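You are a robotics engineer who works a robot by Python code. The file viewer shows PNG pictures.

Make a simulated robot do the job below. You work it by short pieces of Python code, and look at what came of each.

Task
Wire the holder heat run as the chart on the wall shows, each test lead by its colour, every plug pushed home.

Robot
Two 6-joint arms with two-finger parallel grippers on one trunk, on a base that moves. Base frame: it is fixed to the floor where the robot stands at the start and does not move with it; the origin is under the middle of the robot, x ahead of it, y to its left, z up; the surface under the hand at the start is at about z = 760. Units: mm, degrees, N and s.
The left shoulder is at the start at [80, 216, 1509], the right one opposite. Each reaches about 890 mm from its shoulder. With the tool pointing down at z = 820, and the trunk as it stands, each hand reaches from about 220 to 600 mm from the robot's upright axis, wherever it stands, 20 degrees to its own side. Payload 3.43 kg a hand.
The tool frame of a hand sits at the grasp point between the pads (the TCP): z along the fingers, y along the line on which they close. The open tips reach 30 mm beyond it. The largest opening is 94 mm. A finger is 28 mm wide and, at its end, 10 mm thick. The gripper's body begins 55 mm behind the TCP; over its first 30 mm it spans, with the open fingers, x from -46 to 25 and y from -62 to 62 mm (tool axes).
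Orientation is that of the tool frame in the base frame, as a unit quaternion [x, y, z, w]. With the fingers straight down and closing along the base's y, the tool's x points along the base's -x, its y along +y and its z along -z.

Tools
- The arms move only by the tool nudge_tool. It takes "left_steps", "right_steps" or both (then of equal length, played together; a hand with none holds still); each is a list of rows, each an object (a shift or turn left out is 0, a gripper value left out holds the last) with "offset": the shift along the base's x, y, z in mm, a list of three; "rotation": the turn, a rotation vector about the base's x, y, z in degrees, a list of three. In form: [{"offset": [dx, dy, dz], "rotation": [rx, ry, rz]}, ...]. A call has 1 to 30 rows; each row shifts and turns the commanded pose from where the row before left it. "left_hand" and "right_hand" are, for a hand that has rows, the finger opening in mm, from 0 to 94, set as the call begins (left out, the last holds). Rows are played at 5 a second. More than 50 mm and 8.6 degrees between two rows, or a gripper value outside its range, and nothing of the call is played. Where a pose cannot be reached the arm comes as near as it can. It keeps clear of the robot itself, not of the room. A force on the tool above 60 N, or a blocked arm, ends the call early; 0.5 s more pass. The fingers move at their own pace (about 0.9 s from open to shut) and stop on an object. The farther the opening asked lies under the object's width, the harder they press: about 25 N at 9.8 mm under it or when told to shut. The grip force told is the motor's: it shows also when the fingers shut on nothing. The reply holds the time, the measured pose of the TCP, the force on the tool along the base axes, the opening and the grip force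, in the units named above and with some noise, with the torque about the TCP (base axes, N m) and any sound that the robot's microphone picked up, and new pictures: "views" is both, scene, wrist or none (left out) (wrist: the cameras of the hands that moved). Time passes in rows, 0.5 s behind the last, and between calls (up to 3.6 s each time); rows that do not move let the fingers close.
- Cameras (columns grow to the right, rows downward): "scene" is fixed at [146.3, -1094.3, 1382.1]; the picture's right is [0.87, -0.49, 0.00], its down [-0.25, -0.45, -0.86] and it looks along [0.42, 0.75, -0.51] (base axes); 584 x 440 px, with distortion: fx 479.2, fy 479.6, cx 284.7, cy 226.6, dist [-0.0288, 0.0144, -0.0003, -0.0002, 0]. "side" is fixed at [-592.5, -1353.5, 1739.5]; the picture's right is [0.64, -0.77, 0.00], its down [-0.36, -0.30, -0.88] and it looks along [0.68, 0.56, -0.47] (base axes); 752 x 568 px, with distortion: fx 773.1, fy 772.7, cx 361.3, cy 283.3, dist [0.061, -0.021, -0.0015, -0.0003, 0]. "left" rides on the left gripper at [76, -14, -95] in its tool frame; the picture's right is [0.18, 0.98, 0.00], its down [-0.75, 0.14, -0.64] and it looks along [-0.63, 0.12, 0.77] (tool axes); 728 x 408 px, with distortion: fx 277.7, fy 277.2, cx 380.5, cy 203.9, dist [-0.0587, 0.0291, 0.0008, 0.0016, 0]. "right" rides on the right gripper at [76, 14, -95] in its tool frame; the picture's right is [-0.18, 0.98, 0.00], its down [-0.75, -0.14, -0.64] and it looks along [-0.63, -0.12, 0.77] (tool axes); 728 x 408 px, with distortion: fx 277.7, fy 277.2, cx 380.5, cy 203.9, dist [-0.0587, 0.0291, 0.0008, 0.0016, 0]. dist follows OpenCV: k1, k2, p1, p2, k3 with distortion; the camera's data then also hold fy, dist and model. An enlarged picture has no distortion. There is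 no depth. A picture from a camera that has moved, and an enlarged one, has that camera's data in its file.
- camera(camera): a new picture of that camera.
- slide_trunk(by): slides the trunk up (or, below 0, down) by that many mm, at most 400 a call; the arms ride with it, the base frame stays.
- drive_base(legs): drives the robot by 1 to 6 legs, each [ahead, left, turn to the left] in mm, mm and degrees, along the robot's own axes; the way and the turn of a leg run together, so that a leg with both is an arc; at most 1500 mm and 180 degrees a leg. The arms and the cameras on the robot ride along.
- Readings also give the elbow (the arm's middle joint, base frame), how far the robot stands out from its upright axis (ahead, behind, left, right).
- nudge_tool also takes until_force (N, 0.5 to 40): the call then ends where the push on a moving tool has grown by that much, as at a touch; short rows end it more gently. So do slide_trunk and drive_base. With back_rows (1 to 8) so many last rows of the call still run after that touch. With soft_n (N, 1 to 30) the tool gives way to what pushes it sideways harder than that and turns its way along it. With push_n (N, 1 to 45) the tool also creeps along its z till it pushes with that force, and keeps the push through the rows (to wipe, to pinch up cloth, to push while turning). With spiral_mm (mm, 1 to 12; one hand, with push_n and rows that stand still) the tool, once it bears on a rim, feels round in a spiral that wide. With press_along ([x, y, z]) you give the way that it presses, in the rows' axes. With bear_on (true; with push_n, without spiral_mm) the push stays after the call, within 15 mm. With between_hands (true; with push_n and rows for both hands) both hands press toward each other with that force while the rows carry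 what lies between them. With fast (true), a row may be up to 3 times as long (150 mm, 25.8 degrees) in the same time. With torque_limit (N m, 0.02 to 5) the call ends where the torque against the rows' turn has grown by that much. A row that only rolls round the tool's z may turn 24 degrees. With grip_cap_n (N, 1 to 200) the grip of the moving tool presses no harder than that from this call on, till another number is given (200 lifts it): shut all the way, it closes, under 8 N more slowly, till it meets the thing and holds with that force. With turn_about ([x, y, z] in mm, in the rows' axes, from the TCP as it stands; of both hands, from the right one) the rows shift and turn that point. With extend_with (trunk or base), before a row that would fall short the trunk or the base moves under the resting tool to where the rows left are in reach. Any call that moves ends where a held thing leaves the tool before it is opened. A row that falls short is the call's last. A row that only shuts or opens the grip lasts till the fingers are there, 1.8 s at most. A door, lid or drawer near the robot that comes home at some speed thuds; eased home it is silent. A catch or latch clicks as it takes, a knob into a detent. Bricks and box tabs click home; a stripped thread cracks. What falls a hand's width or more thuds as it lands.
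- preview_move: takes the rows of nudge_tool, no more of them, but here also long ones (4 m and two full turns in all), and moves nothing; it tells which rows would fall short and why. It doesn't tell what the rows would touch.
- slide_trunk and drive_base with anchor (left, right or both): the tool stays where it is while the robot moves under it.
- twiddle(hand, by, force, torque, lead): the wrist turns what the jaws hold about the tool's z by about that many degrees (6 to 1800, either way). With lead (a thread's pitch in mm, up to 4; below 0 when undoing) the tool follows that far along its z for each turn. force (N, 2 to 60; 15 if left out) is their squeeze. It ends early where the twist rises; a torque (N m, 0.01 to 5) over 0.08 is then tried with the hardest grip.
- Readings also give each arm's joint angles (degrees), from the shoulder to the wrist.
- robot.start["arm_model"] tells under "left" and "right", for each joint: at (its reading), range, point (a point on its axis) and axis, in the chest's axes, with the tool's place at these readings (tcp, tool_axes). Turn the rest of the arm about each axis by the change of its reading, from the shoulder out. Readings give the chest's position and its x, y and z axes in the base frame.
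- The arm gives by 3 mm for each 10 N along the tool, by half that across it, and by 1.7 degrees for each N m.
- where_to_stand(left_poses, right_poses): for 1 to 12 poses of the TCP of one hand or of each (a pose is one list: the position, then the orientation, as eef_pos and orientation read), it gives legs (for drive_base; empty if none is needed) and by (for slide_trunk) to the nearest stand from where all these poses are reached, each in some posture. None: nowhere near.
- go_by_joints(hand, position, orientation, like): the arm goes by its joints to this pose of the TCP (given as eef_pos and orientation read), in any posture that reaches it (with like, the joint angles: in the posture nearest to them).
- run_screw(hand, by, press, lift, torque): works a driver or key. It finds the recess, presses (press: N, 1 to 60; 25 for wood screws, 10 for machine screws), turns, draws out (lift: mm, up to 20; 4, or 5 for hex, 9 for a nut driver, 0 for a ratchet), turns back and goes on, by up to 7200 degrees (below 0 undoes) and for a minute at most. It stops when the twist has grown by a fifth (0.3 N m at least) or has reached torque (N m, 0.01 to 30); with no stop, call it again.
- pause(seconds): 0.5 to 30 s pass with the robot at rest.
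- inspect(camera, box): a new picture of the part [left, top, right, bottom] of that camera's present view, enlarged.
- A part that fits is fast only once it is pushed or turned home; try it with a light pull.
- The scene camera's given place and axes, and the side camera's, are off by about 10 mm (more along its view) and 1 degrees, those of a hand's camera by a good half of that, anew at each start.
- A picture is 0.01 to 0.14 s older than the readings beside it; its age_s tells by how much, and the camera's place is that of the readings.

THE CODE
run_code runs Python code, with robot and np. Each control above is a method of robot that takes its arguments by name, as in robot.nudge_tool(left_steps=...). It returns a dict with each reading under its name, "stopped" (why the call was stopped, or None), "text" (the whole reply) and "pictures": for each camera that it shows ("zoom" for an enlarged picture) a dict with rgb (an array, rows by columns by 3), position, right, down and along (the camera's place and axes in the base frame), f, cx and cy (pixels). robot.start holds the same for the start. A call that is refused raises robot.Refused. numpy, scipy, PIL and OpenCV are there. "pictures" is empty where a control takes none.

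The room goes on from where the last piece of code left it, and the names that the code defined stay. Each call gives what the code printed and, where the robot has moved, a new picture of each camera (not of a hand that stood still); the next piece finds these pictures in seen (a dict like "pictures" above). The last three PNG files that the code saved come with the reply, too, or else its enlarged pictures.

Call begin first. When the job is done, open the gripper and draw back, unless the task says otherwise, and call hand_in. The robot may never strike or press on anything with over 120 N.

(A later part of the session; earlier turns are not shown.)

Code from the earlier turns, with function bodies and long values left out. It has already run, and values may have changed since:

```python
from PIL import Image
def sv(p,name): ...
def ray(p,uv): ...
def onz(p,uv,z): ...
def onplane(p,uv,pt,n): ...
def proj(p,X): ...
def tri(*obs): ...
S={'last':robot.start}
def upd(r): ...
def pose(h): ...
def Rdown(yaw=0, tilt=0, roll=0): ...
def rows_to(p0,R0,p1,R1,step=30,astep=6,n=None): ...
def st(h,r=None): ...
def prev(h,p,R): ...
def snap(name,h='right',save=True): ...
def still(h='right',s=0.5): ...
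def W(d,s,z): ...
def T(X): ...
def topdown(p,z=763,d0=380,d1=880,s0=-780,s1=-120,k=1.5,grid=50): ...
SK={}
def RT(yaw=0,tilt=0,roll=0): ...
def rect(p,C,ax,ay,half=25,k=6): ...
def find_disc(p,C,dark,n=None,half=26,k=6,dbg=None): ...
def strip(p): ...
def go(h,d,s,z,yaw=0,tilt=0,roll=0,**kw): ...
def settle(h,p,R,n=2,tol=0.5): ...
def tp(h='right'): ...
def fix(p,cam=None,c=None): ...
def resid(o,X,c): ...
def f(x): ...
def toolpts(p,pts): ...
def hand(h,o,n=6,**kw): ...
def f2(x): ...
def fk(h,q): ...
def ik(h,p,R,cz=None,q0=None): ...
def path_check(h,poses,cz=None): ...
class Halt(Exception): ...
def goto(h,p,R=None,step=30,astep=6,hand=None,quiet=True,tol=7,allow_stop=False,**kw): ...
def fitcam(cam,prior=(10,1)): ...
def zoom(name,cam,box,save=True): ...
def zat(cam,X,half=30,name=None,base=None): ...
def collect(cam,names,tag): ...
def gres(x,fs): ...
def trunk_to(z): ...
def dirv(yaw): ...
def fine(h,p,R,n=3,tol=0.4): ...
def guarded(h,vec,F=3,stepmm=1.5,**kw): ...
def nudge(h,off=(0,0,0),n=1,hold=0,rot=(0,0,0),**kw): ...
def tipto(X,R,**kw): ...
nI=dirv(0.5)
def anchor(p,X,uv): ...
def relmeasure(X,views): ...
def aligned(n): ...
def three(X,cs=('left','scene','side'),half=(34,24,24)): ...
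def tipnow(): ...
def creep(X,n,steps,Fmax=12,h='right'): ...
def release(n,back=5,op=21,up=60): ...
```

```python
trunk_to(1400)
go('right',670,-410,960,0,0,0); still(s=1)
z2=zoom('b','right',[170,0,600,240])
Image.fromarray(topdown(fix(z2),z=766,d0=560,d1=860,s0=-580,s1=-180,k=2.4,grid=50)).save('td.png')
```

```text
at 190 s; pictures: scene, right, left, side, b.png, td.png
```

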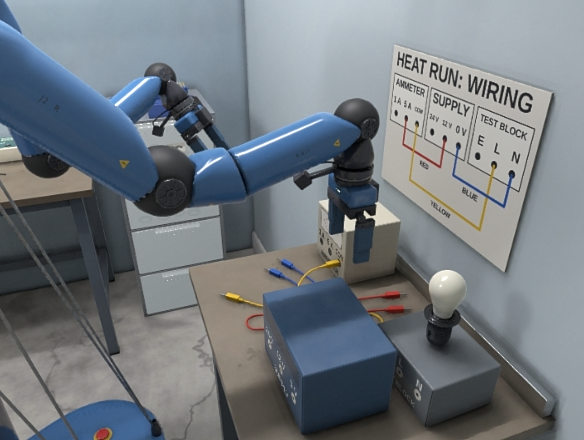

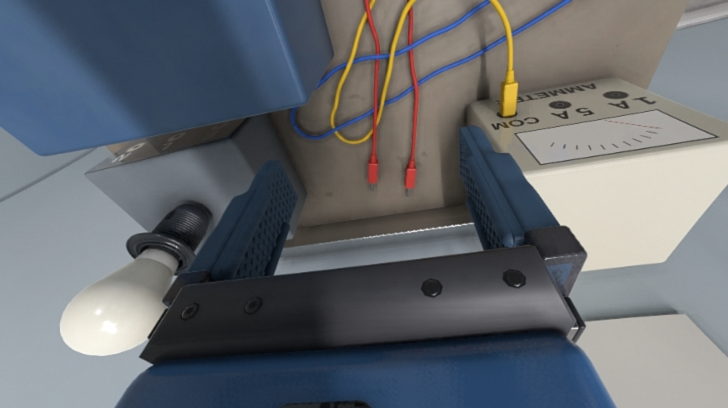

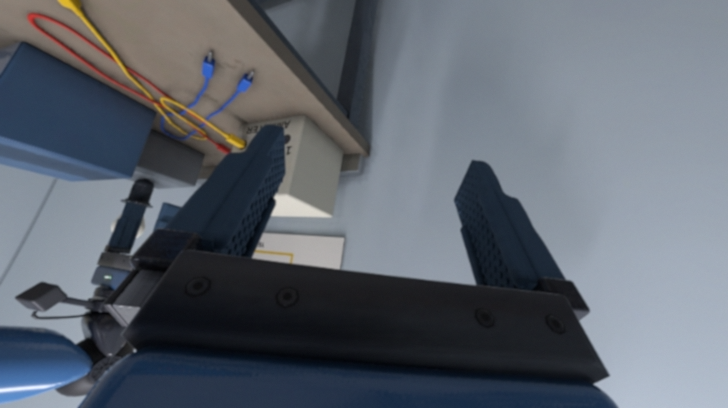

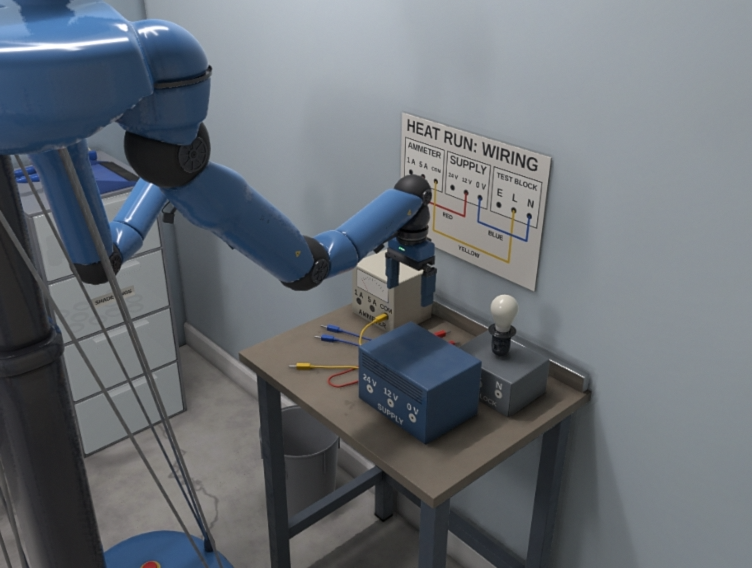

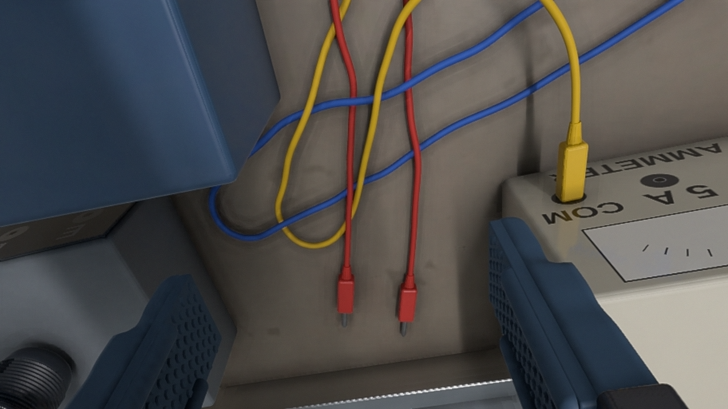

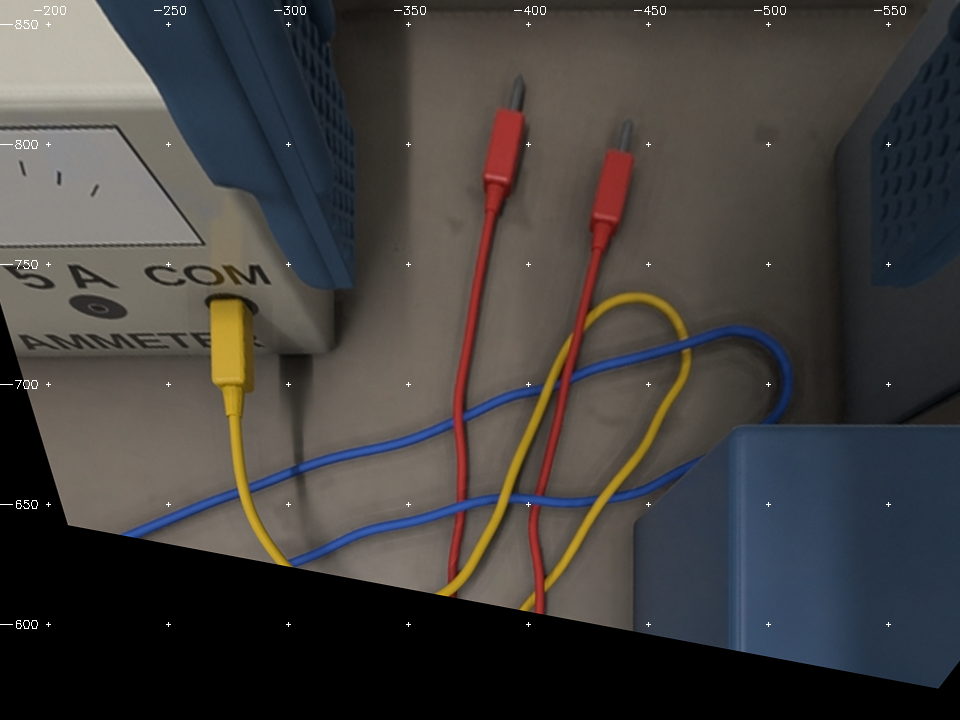

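```python
path_check('right',[(690,-430,930,-40,5,0),(720,-470,880,-90,5,0),(722,-488,792,-90,5,0),(720,-480,900,-90,5,0),(715,-475,1000,-60,15,0),(710,-470,1100,-20,30,0),(710,-470,1220,0,45,0)],cz=1330)
path_check('right',[(715,-475,1000,-60,15,0),(710,-470,1100,-20,30,0),(710,-470,1220,0,45,0),(600,-300,1220,0,45,0)],cz=1450)
trunk_to(1330)
```

```text
(690, -430, 930, -40, 5, 0) [  -7   38    0   71   -4 -105   46] err 0.0 margin 10 elbow [ 366. -457. 1068.] wrist [ 676. -418. 1134.]
(720, -470, 880, -90, 5, 0) [ -3  46   0  47  -5 -93  93] err 0.0 margin 22 elbow [ 402. -471. 1106.] wrist [ 720. -452. 1084.]
(722, -488, 792, -90, 5, 0) [ -2  55   0  12  -5 -67  94] err 6.7 margin 10 elbow [ 434. -478. 1154.] wrist [ 713. -471.  999.]
(720, -480, 900, -90, 5, 0) [ -2  46   0  51  -5 -97  92] err 0.0 margin 18 elbow [ 401. -476. 1104.] wrist [ 720. -462. 1104.]
(715, -475, 1000, -60, 15, 0) [  -6   43    0   73  -14 -109   60] err 0.0 margin 6 elbow [ 389. -460. 1091.] wrist [ 689. -429. 1198.]
(710, -470, 1100, -20, 30, 0) [  -6   39    0   98  -13 -109   19] err 0.0 margin 6 elbow [ 370. -461. 1072.] wrist [ 614. -435. 1278.]
(710, -470, 1220, 0, 45, 0) [  -2   44    0  110   -2 -109    1] err 0.0 margin 6 elbow [ 393. -477. 1095.] wrist [ 565. -470. 1365.]
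(715, -475, 1000, -60, 15, 0) [ -6  39   0  59 -14 -91  65] err 0.0 margin 24 elbow [ 371. -461. 1192.] wrist [ 689. -429. 1198.]
(710, -470, 1100, -20, 30, 0) [ -6  29   0  91 -13 -92  22] err 0.0 margin 23 elbow [ 322. -466. 1151.] wrist [ 614. -435. 1278.]
(710, -470, 1220, 0, 45, 0) [ -2  30   0 109  -2 -93   2] err 0.0 margin 22 elbow [ 326. -479. 1153.] wrist [ 565. -470. 1365.]
(600, -300, 1220, 0, 45, 0) [ -29   22    0  122  -20 -102   17] err 0.0 margin 13 elbow [ 266. -404. 1129.] wrist [ 455. -300. 1365.]
at 192 s; pictures: scene, right, left, side
```

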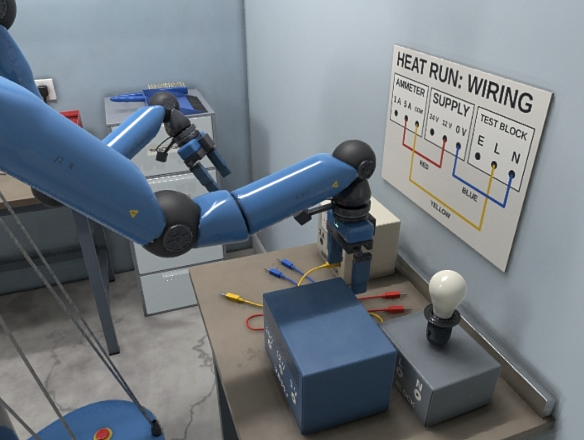

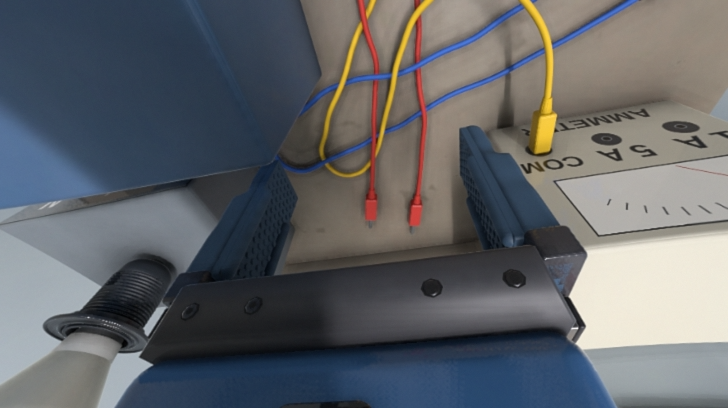

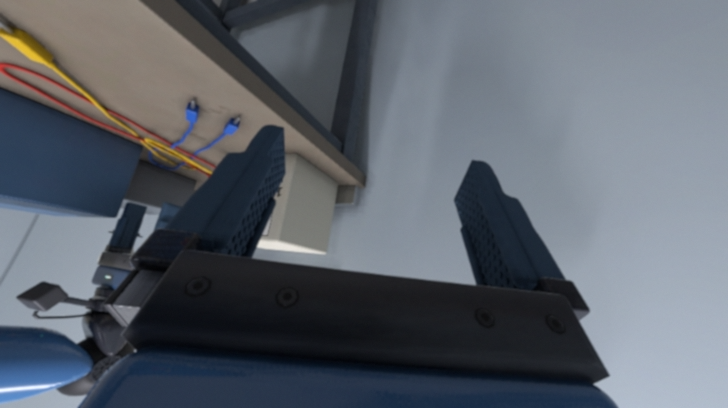

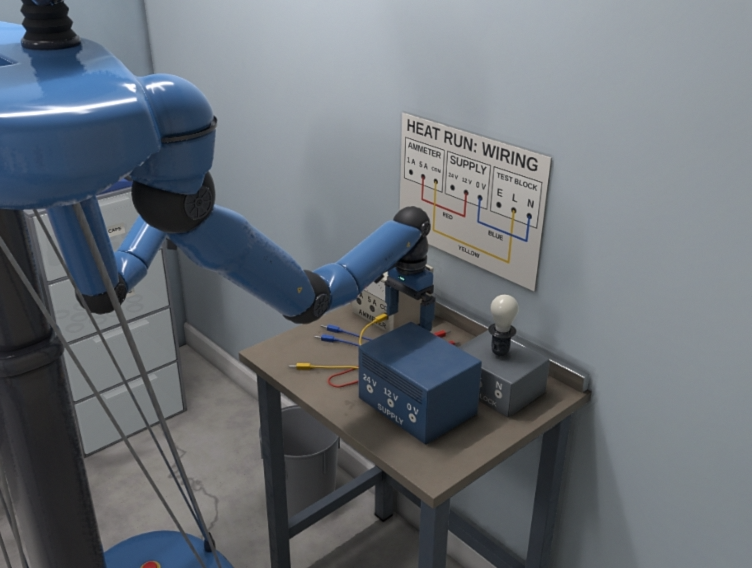

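```python
def trunk_to(z,anchor='both'):
    kw={'anchor':anchor} if anchor else {}
    r=upd(robot.slide_trunk(by=float(z-S['last']['chest position'][2]),**kw))
    if r['stopped']: raise Halt(r['stopped'])
    still(s=0.8); print('chest',S['last']['chest position'][2]); tp('right'); tp('left')
tp(); print(S['last']['right_force'])
go('right',690,-410,925,0,5,0,hand=18)
go('right',715,-450,925,-90,8,0)
go('right',722,-470,860,-90,8,0,step=15)
trunk_to(1290)
go('right',722,-484,830,-90,8,0,step=10); still(s=1)
z=zat('right',W(722,-487,763),70,'a')
Image.fromarray(topdown(fix(z),z=765,d0=670,d1=770,s0=-540,s1=-430,k=7,grid=10)).save('td.png')
```

```text
right T [ 671.06 -409.32  886.4 ] F [ 0.03  0.41 -0.4 ] open 93.8 chest z 1330.6
[0.1, 0.4, -0.4]
chest 1291.5
right T [ 723.24 -470.17  860.4 ] F [-0.18  0.48  0.7 ] open 17.5 chest z 1291.5
left T [519.09  61.63 901.6 ] F [-0.28  0.46  0.8 ] open 94.0 chest z 1291.5
at 203 s; pictures: scene, right, side, a.png, td.png
```

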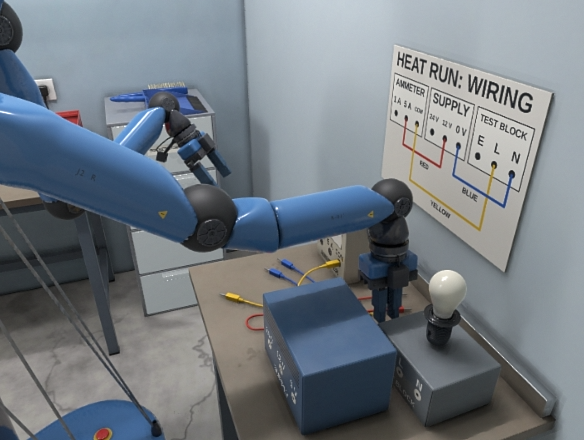

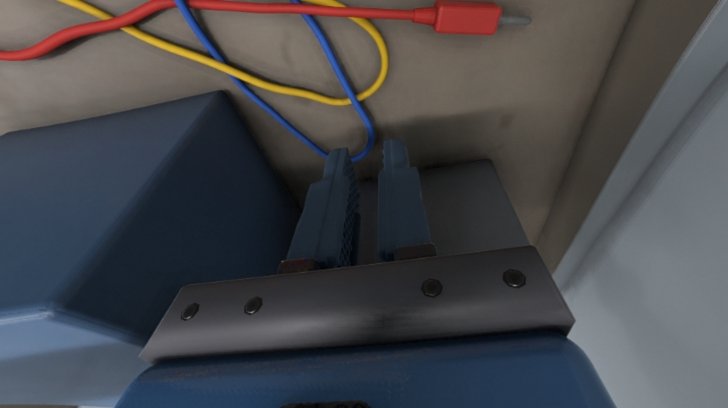

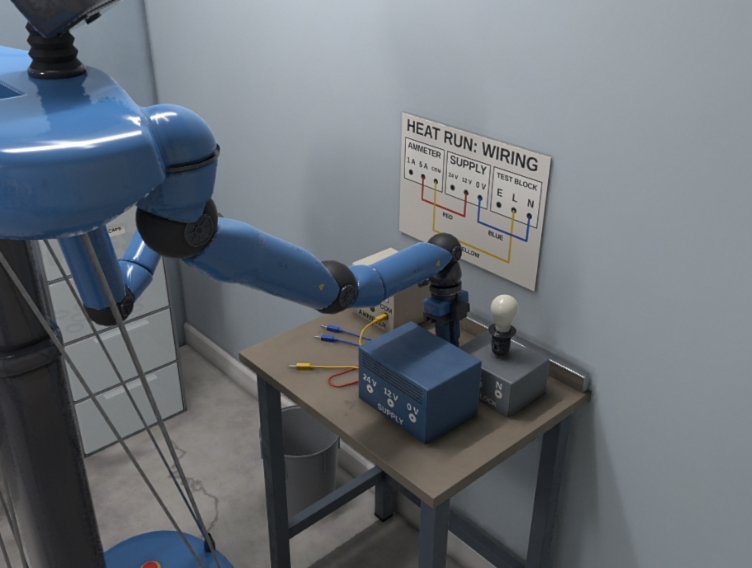

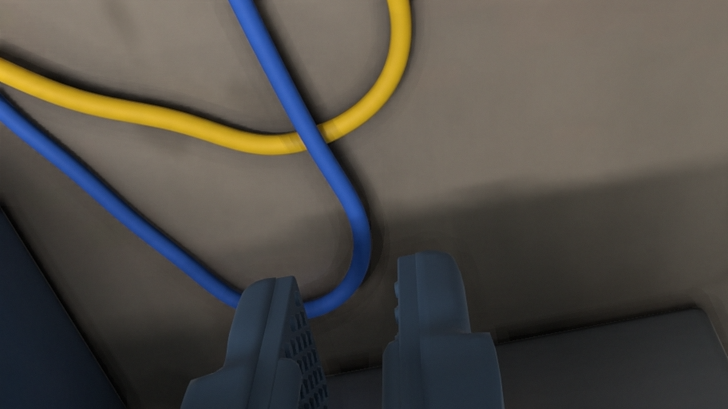

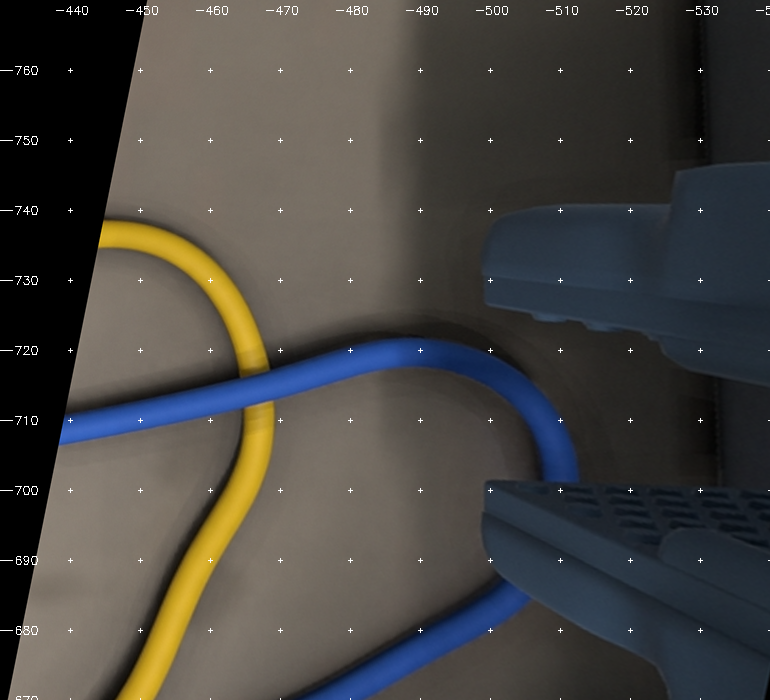

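```python
R=RT(-90,8); G=W(719,-482.5,803)
goto('right',G,R,step=8,hand=14); fine('right',G,R)
guarded('right',[0,0,-14],F=2.5,stepmm=0.7)
zoom('a','right',[280,100,460,210])
nudge('right',[0,0,0.6],hold=1)
hand('right',0,n=6); st('right')
nudge('right',[0,0,40],n=6,hold=2); st('right')
```

```text
guarded: stopped in row 17 (right hand): the force on the tool changed by as much as was asked; the commanded pose now lies on the row's line, as far along as the tool got
right T [ 720.09 -481.55  791.8 ] F [-0.26 -0.25  0.8 ] open 13.5 chest z 1291.5
right pos [629.0, -596.2, 790.7] F [-0.4, 0.4, -0.8] open 3.4 g 24.7 J [-3.1, 48.3, 0.0, 33.5, -7.8, -82.0, 94.4] stop None
right pos [629.0, -596.2, 833.7] F [0.0, 0.7, -0.4] open 3.4 g 25.0 J [-3.2, 45.7, 0.0, 46.0, -7.8, -91.9, 93.1] stop None
at 216 s; pictures: scene, right, side, a.png
```

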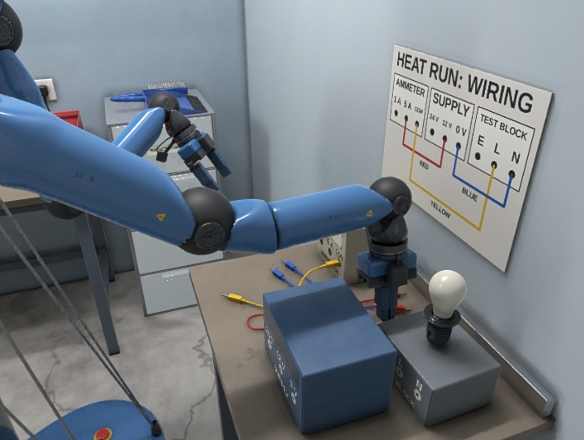

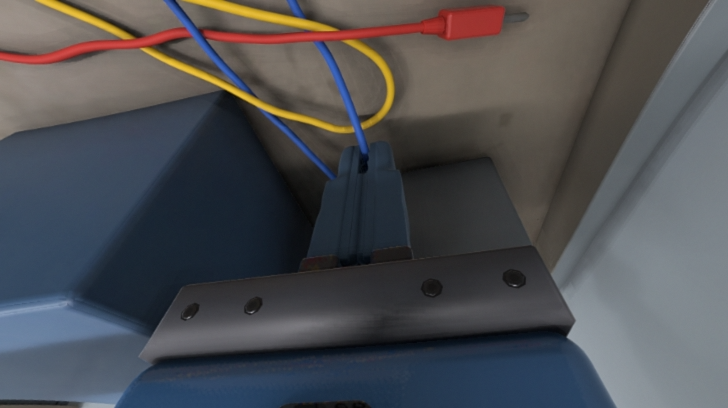

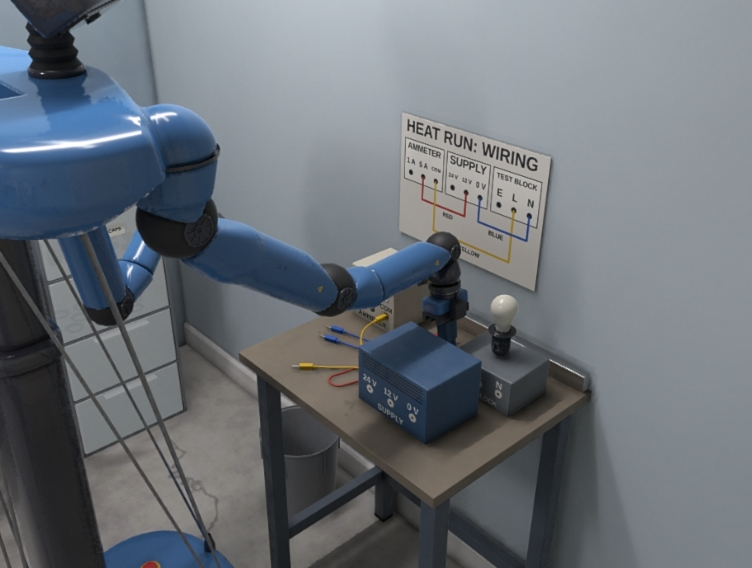

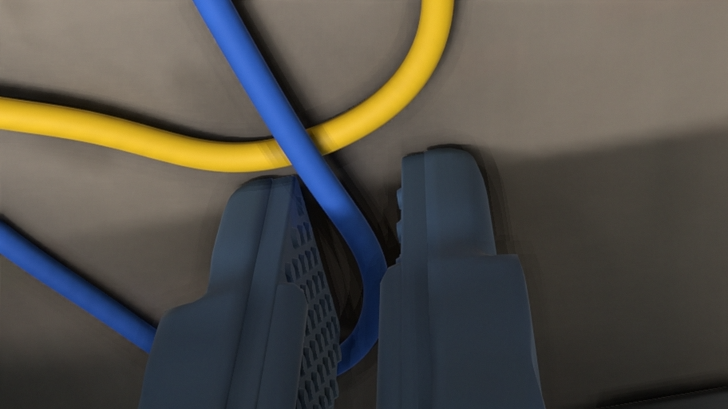

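```python
go('left',590,-70,900,-72,35,0)
go('right',715,-485,900,-90,8,0,step=8,until_force=6); tp()
zat('left',W(680,-400,800),75,'a'); zat('scene',W(680,-400,810),75,'b')
```

```text
right T [ 714.33 -484.66  900.3 ] F [-0.71  0.59 -0.5 ] open 3.4 chest z 1291.5
at 222 s; pictures: scene, right, left, side, a.png, b.png
```

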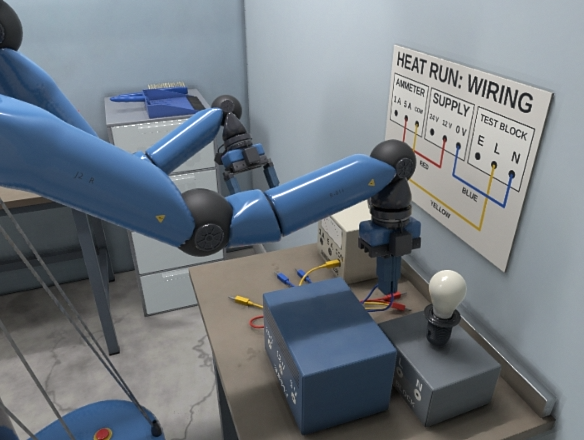

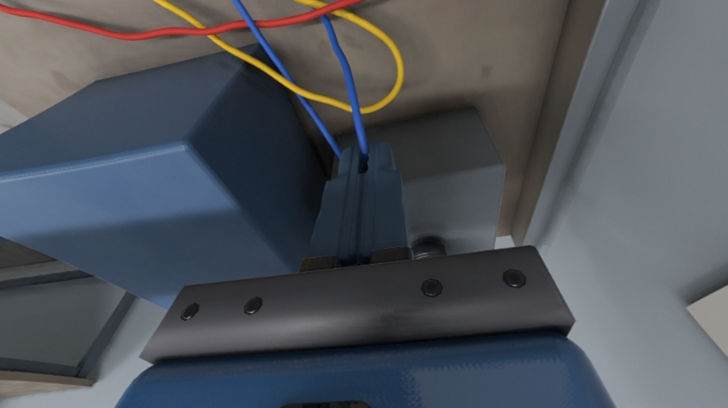

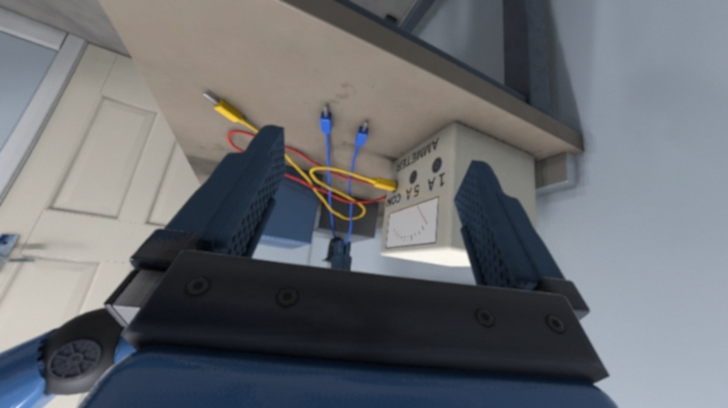

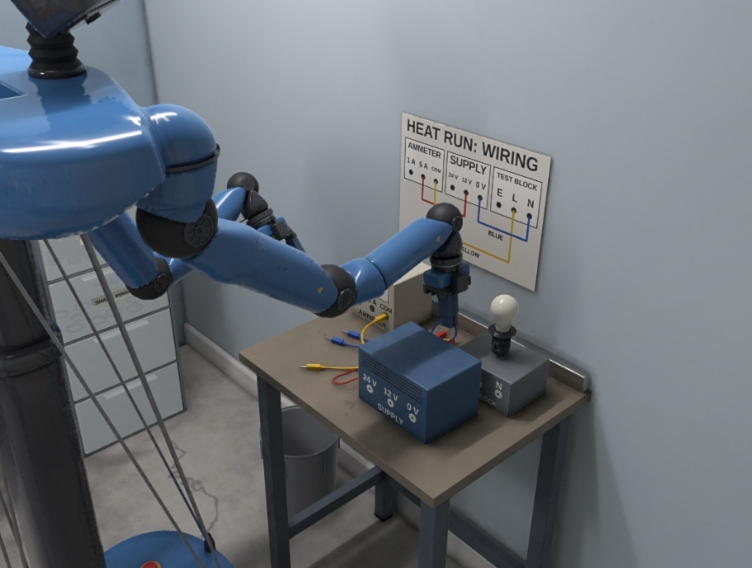

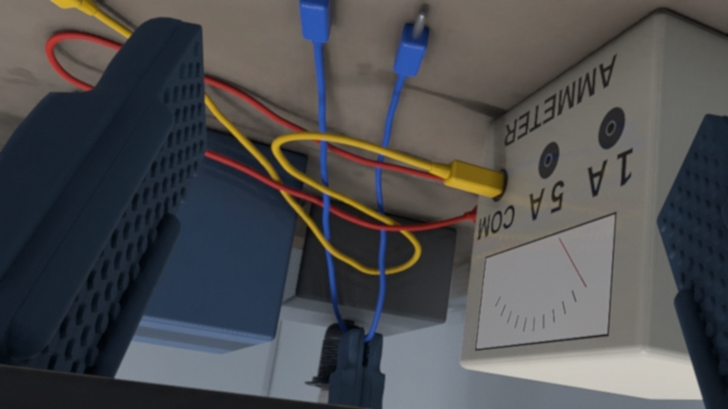

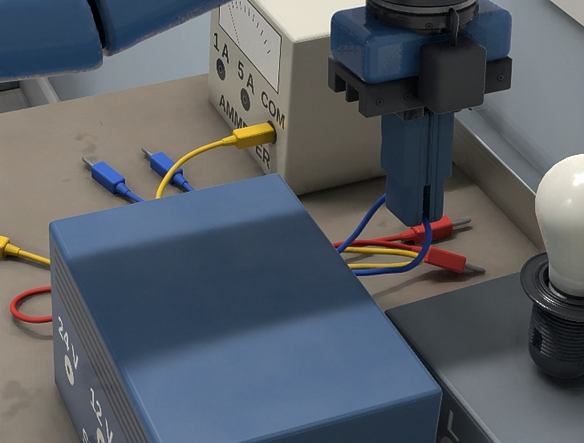

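```python
go('right',712,-483,940,-80,12,0,step=8,until_force=6); tp()
trunk_to(1400)
go('right',705,-480,1000,-60,18,0,step=8,until_force=6); tp()
zat('left',W(680,-400,830),75,'a'); zat('scene',W(680,-400,850),85,'b')
```

```text
right T [ 711.74 -481.95  937.7 ] F [ 0.03 -0.2  -0.3 ] open 3.4 chest z 1291.6
chest 1396.8
right T [ 712.15 -481.98  937.6 ] F [-0.16 -0.23 -0.8 ] open 3.4 chest z 1396.8
left T [591.81 -72.11 900.7 ] F [-0.85 -0.35 -1.3 ] open 94.0 chest z 1396.8
right T [ 706.34 -480.03 1000.8 ] F [ 0.16  0.23 -0.5 ] open 3.4 chest z 1396.9
at 230 s; pictures: scene, right, side, a.png, b.png
```

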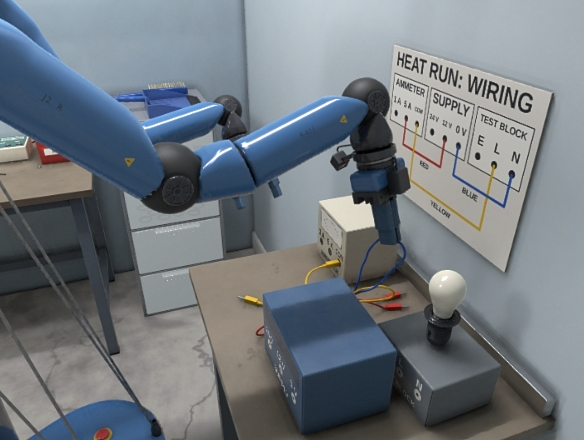

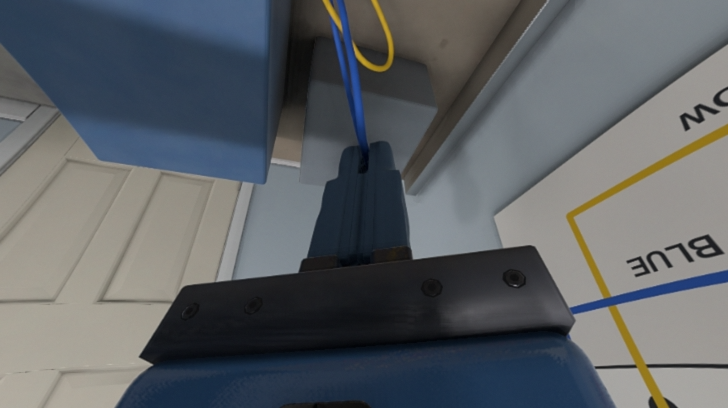

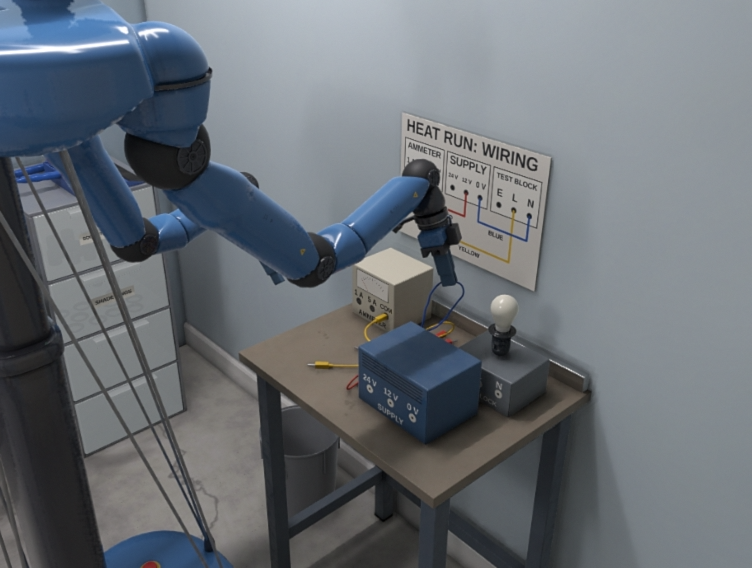

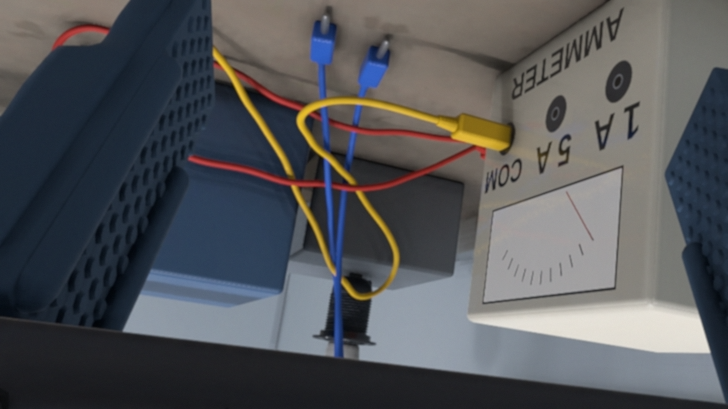

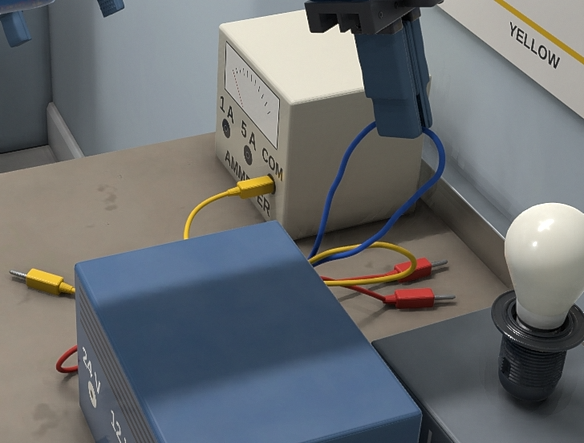

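```python
go('right',700,-478,1070,-50,25,0,step=6,until_force=5); tp()
zat('left',W(680,-400,830),75,'a'); zat('scene',W(680,-400,870),95,'b')
```

```text
right T [ 698.55 -478.3  1070.3 ] F [ 0.23 -0.16 -0.1 ] open 3.4 chest z 1396.8
at 233 s; pictures: scene, right, side, a.png, b.png
```

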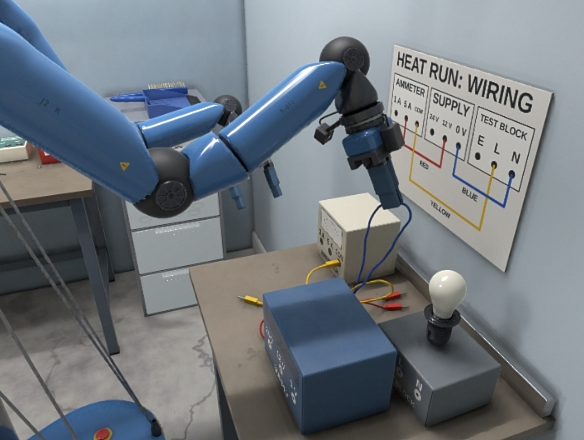

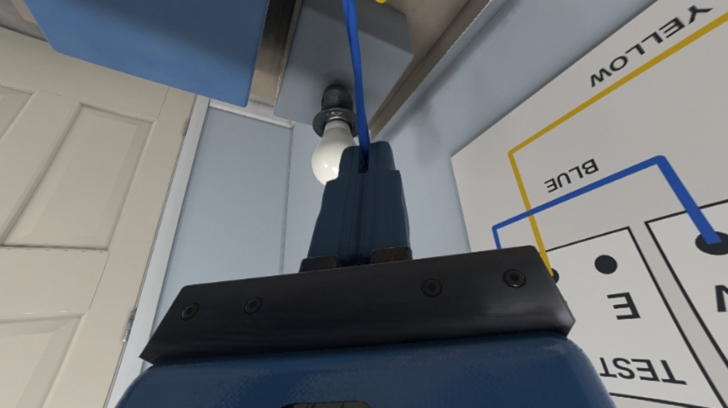

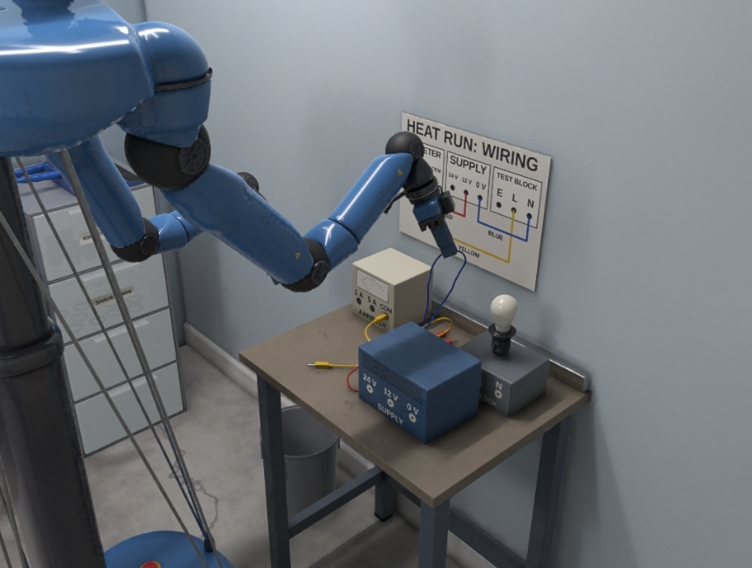

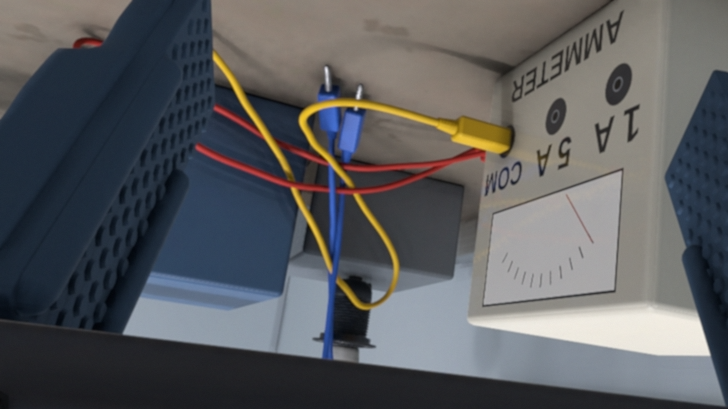

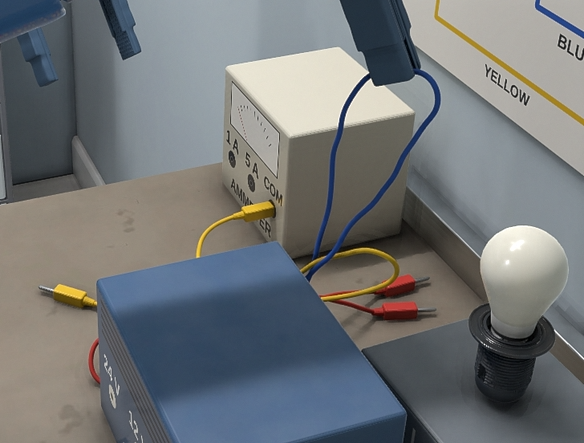

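```python
trunk_to(1480)
go('right',700,-478,1130,-45,28,0,step=4,until_force=5); tp()
zat('left',W(680,-400,840),75,'a'); zat('scene',W(680,-400,870),95,'b')
```

```text
chest 1479.3
right T [ 699.53 -477.53 1070.4 ] F [-0.18 -0.13 -0.9 ] open 3.4 chest z 1479.3
left T [591.06 -73.05 900.3 ] F [ 0.74  0.43 -0.8 ] open 94.0 chest z 1479.3
right T [ 700.11 -478.54 1131.  ] F [-0.86  0.26 -1.3 ] open 3.4 chest z 1479.3
at 239 s; pictures: scene, right, side, a.png, b.png
```

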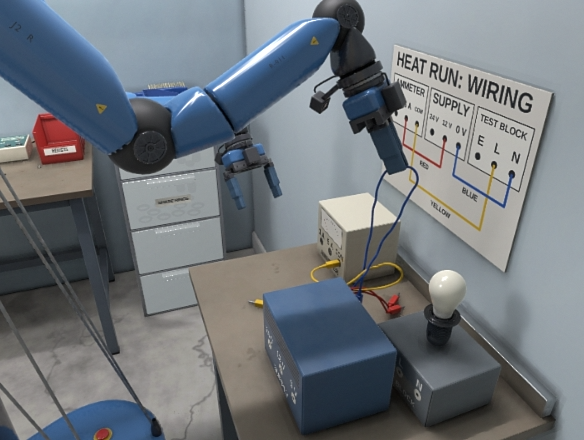

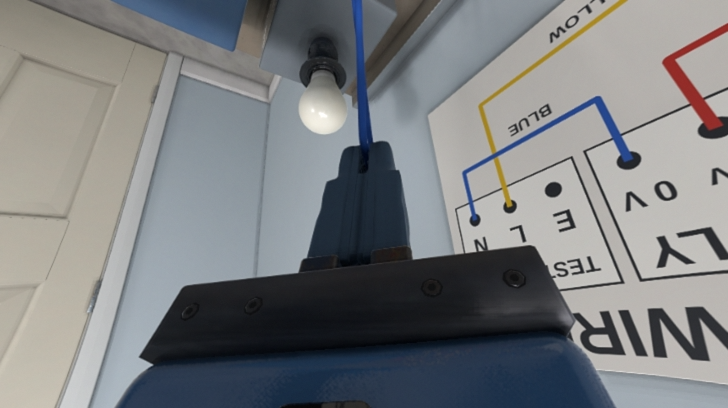

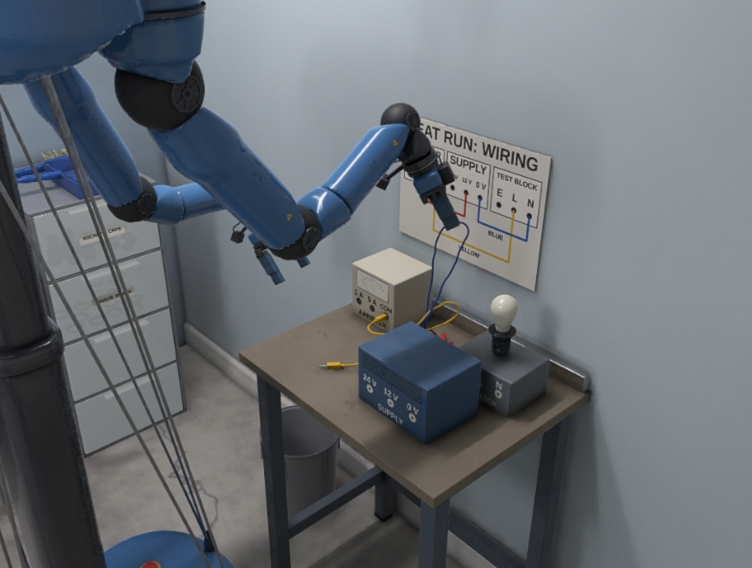

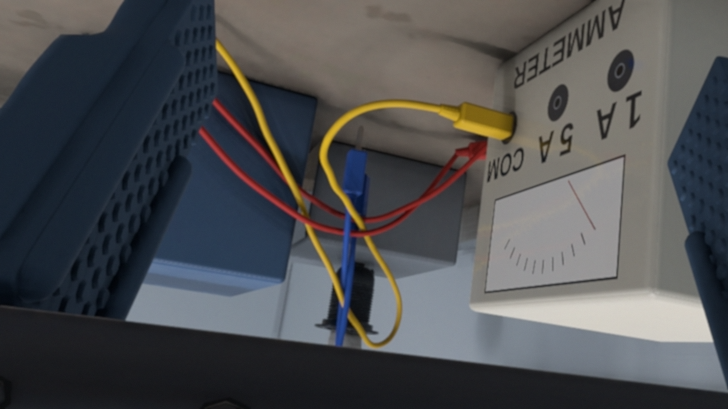

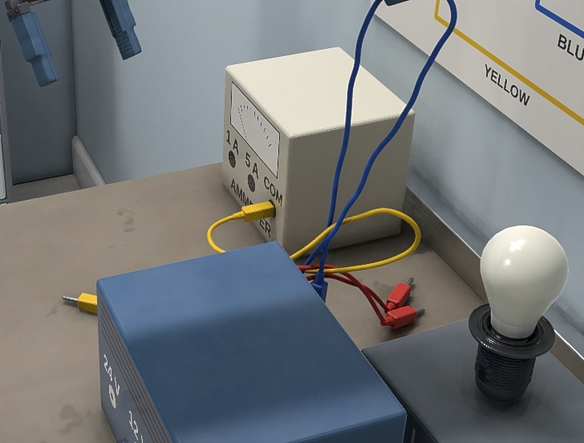

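```python
zat('left',W(675,-440,830),40,'a'); zat('scene',W(690,-440,830),42,'b'); zat('side',W(690,-440,840),45,'c')
```

```text
at 241 s; pictures: a.png, b.png, c.png
```

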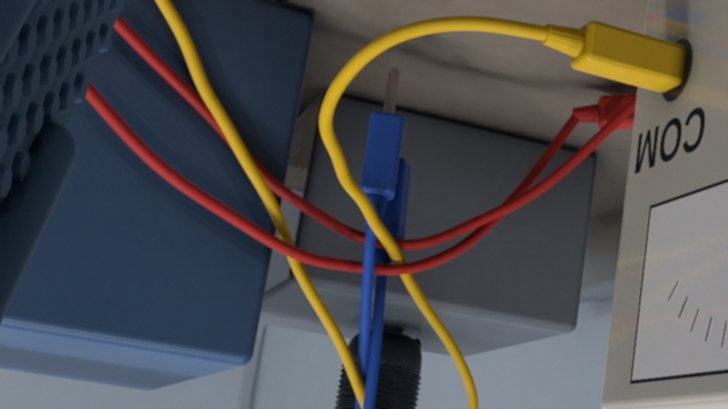

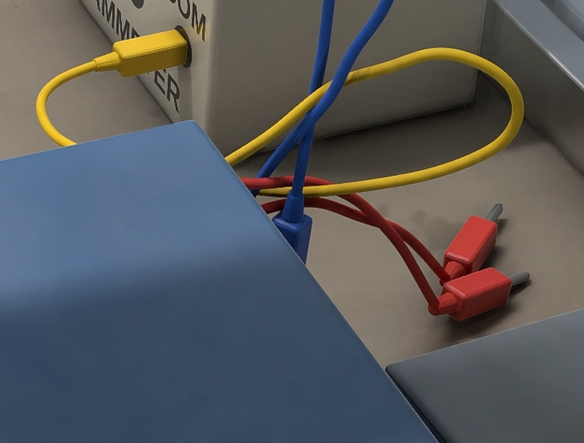

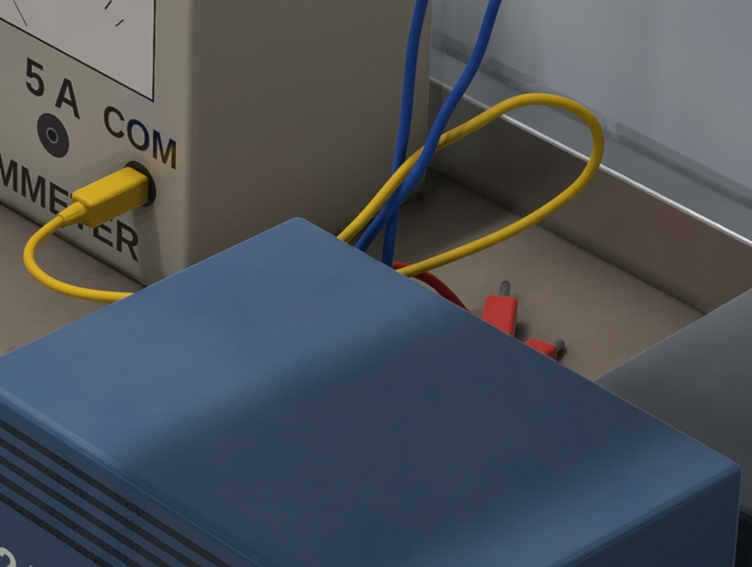

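```python
path_check('right',[(700,-478,1130,-45,28,0),(700,-478,1130,-90,10,0),(700,-478,1130,-120,0,0),(700,-478,1130,-150,-15,0)])
go('right',700,-478,1130,-90,10,0,astep=4)
def jiggle(v,n=4):
    v=np.array(v,float); rows=[]
    for i in range(n): rows+=[{'offset':v.tolist()},{'offset':(-v).tolist()}]
    r=upd(robot.nudge_tool(right_steps=rows+[{}]*4)); print(r['stopped'])
jiggle([0,0,-22],5); tp()
zat('left',W(675,-440,830),50,'a'); zat('scene',W(690,-440,850),60,'b')
```

```text
(700, -478, 1130, -45, 28, 0) [  -8   32    0   86  -23 -100   46] err 0.0 margin 15 elbow [ 338. -454. 1193.] wrist [ 632. -410. 1311.]
(700, -478, 1130, -90, 10, 0) [  -4   44    0   68  -11 -113   90] err 0.0 margin 2 elbow [ 393. -466. 1245.] wrist [ 700. -442. 1332.]
(700, -478, 1130, -120, 0, 0) [  -1   44    0   69    0 -113  121] err 0.0 margin 2 elbow [ 393. -483. 1245.] wrist [ 700. -478. 1335.]
(700, -478, 1130, -150, -15, 0) [   2   36    0   83    8 -106  151] err 0.0 margin 9 elbow [ 358. -495. 1208.] wrist [ 654. -505. 1328.]
None
right T [ 697.22 -480.05 1128.1 ] F [ 0.02 -0.71 -0.7 ] open 3.4 chest z 1479.3
at 247 s; pictures: scene, right, side, a.png, b.png
```

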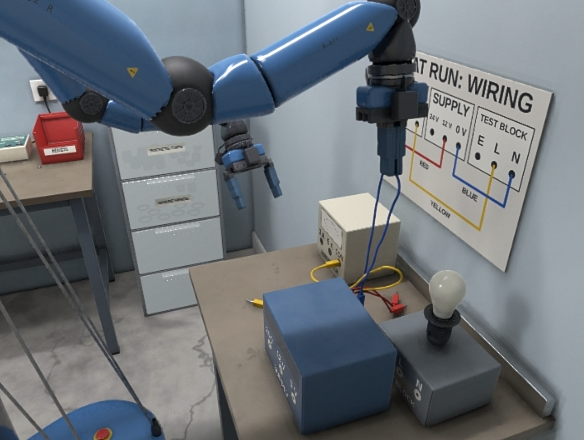

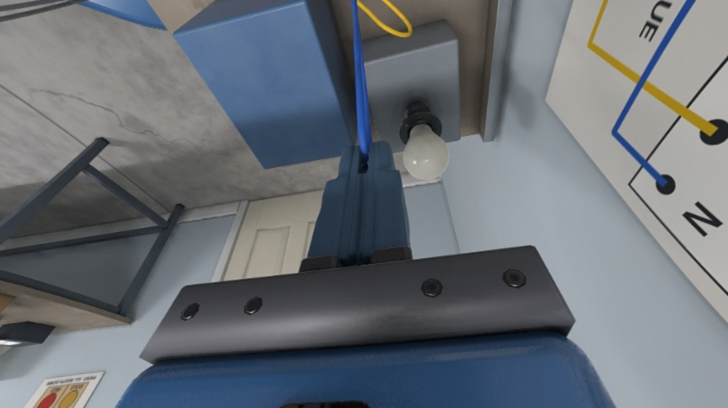

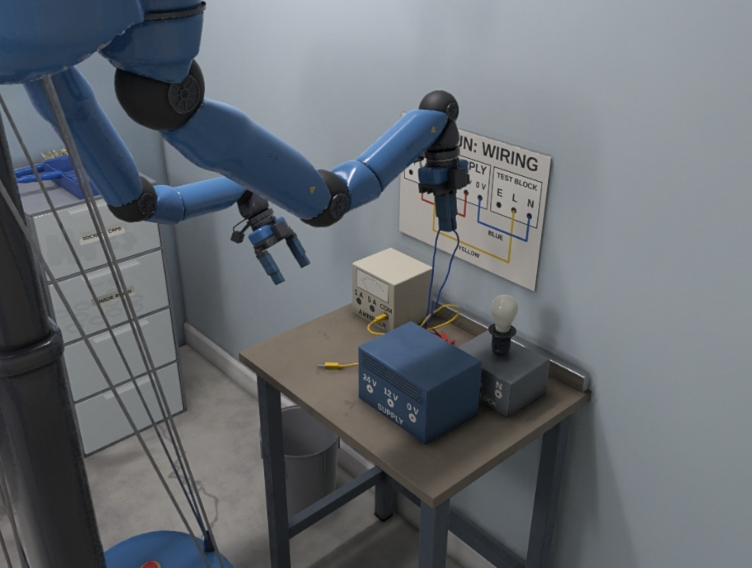

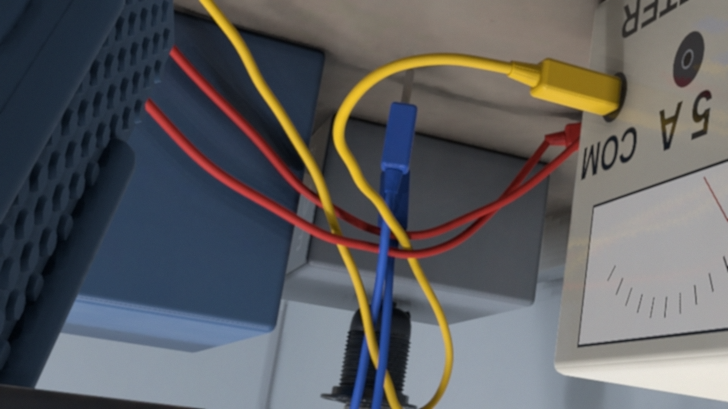

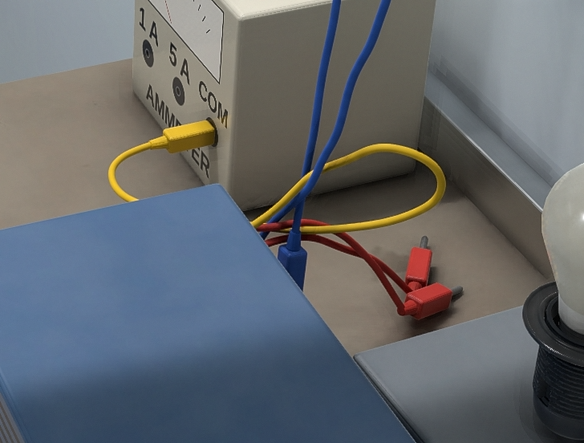

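```python
trunk_to(1505)
go('right',690,-478,1130,-130,-15,0,astep=4)
go('right',690,-478,1175,-130,-18,0,step=4,until_force=4); r=still(s=1.5); print(r['right_mean force']); tp()
zat('left',W(675,-440,850),55,'a'); zat('scene',W(690,-440,860),65,'b')
```

```text
chest 1507.0
right T [ 697.17 -479.75 1128.  ] F [-1.   -0.07 -0.7 ] open 3.4 chest z 1507.0
left T [592.38 -73.03 901.5 ] F [-0.05 -0.31 -0.3 ] open 94.0 chest z 1507.0
[-0.37, 0.05, -0.62]
right T [ 687.63 -477.31 1172.7 ] F [ 0.2  -0.57 -0.8 ] open 3.4 chest z 1507.0
at 256 s; pictures: scene, right, side, a.png, b.png
```

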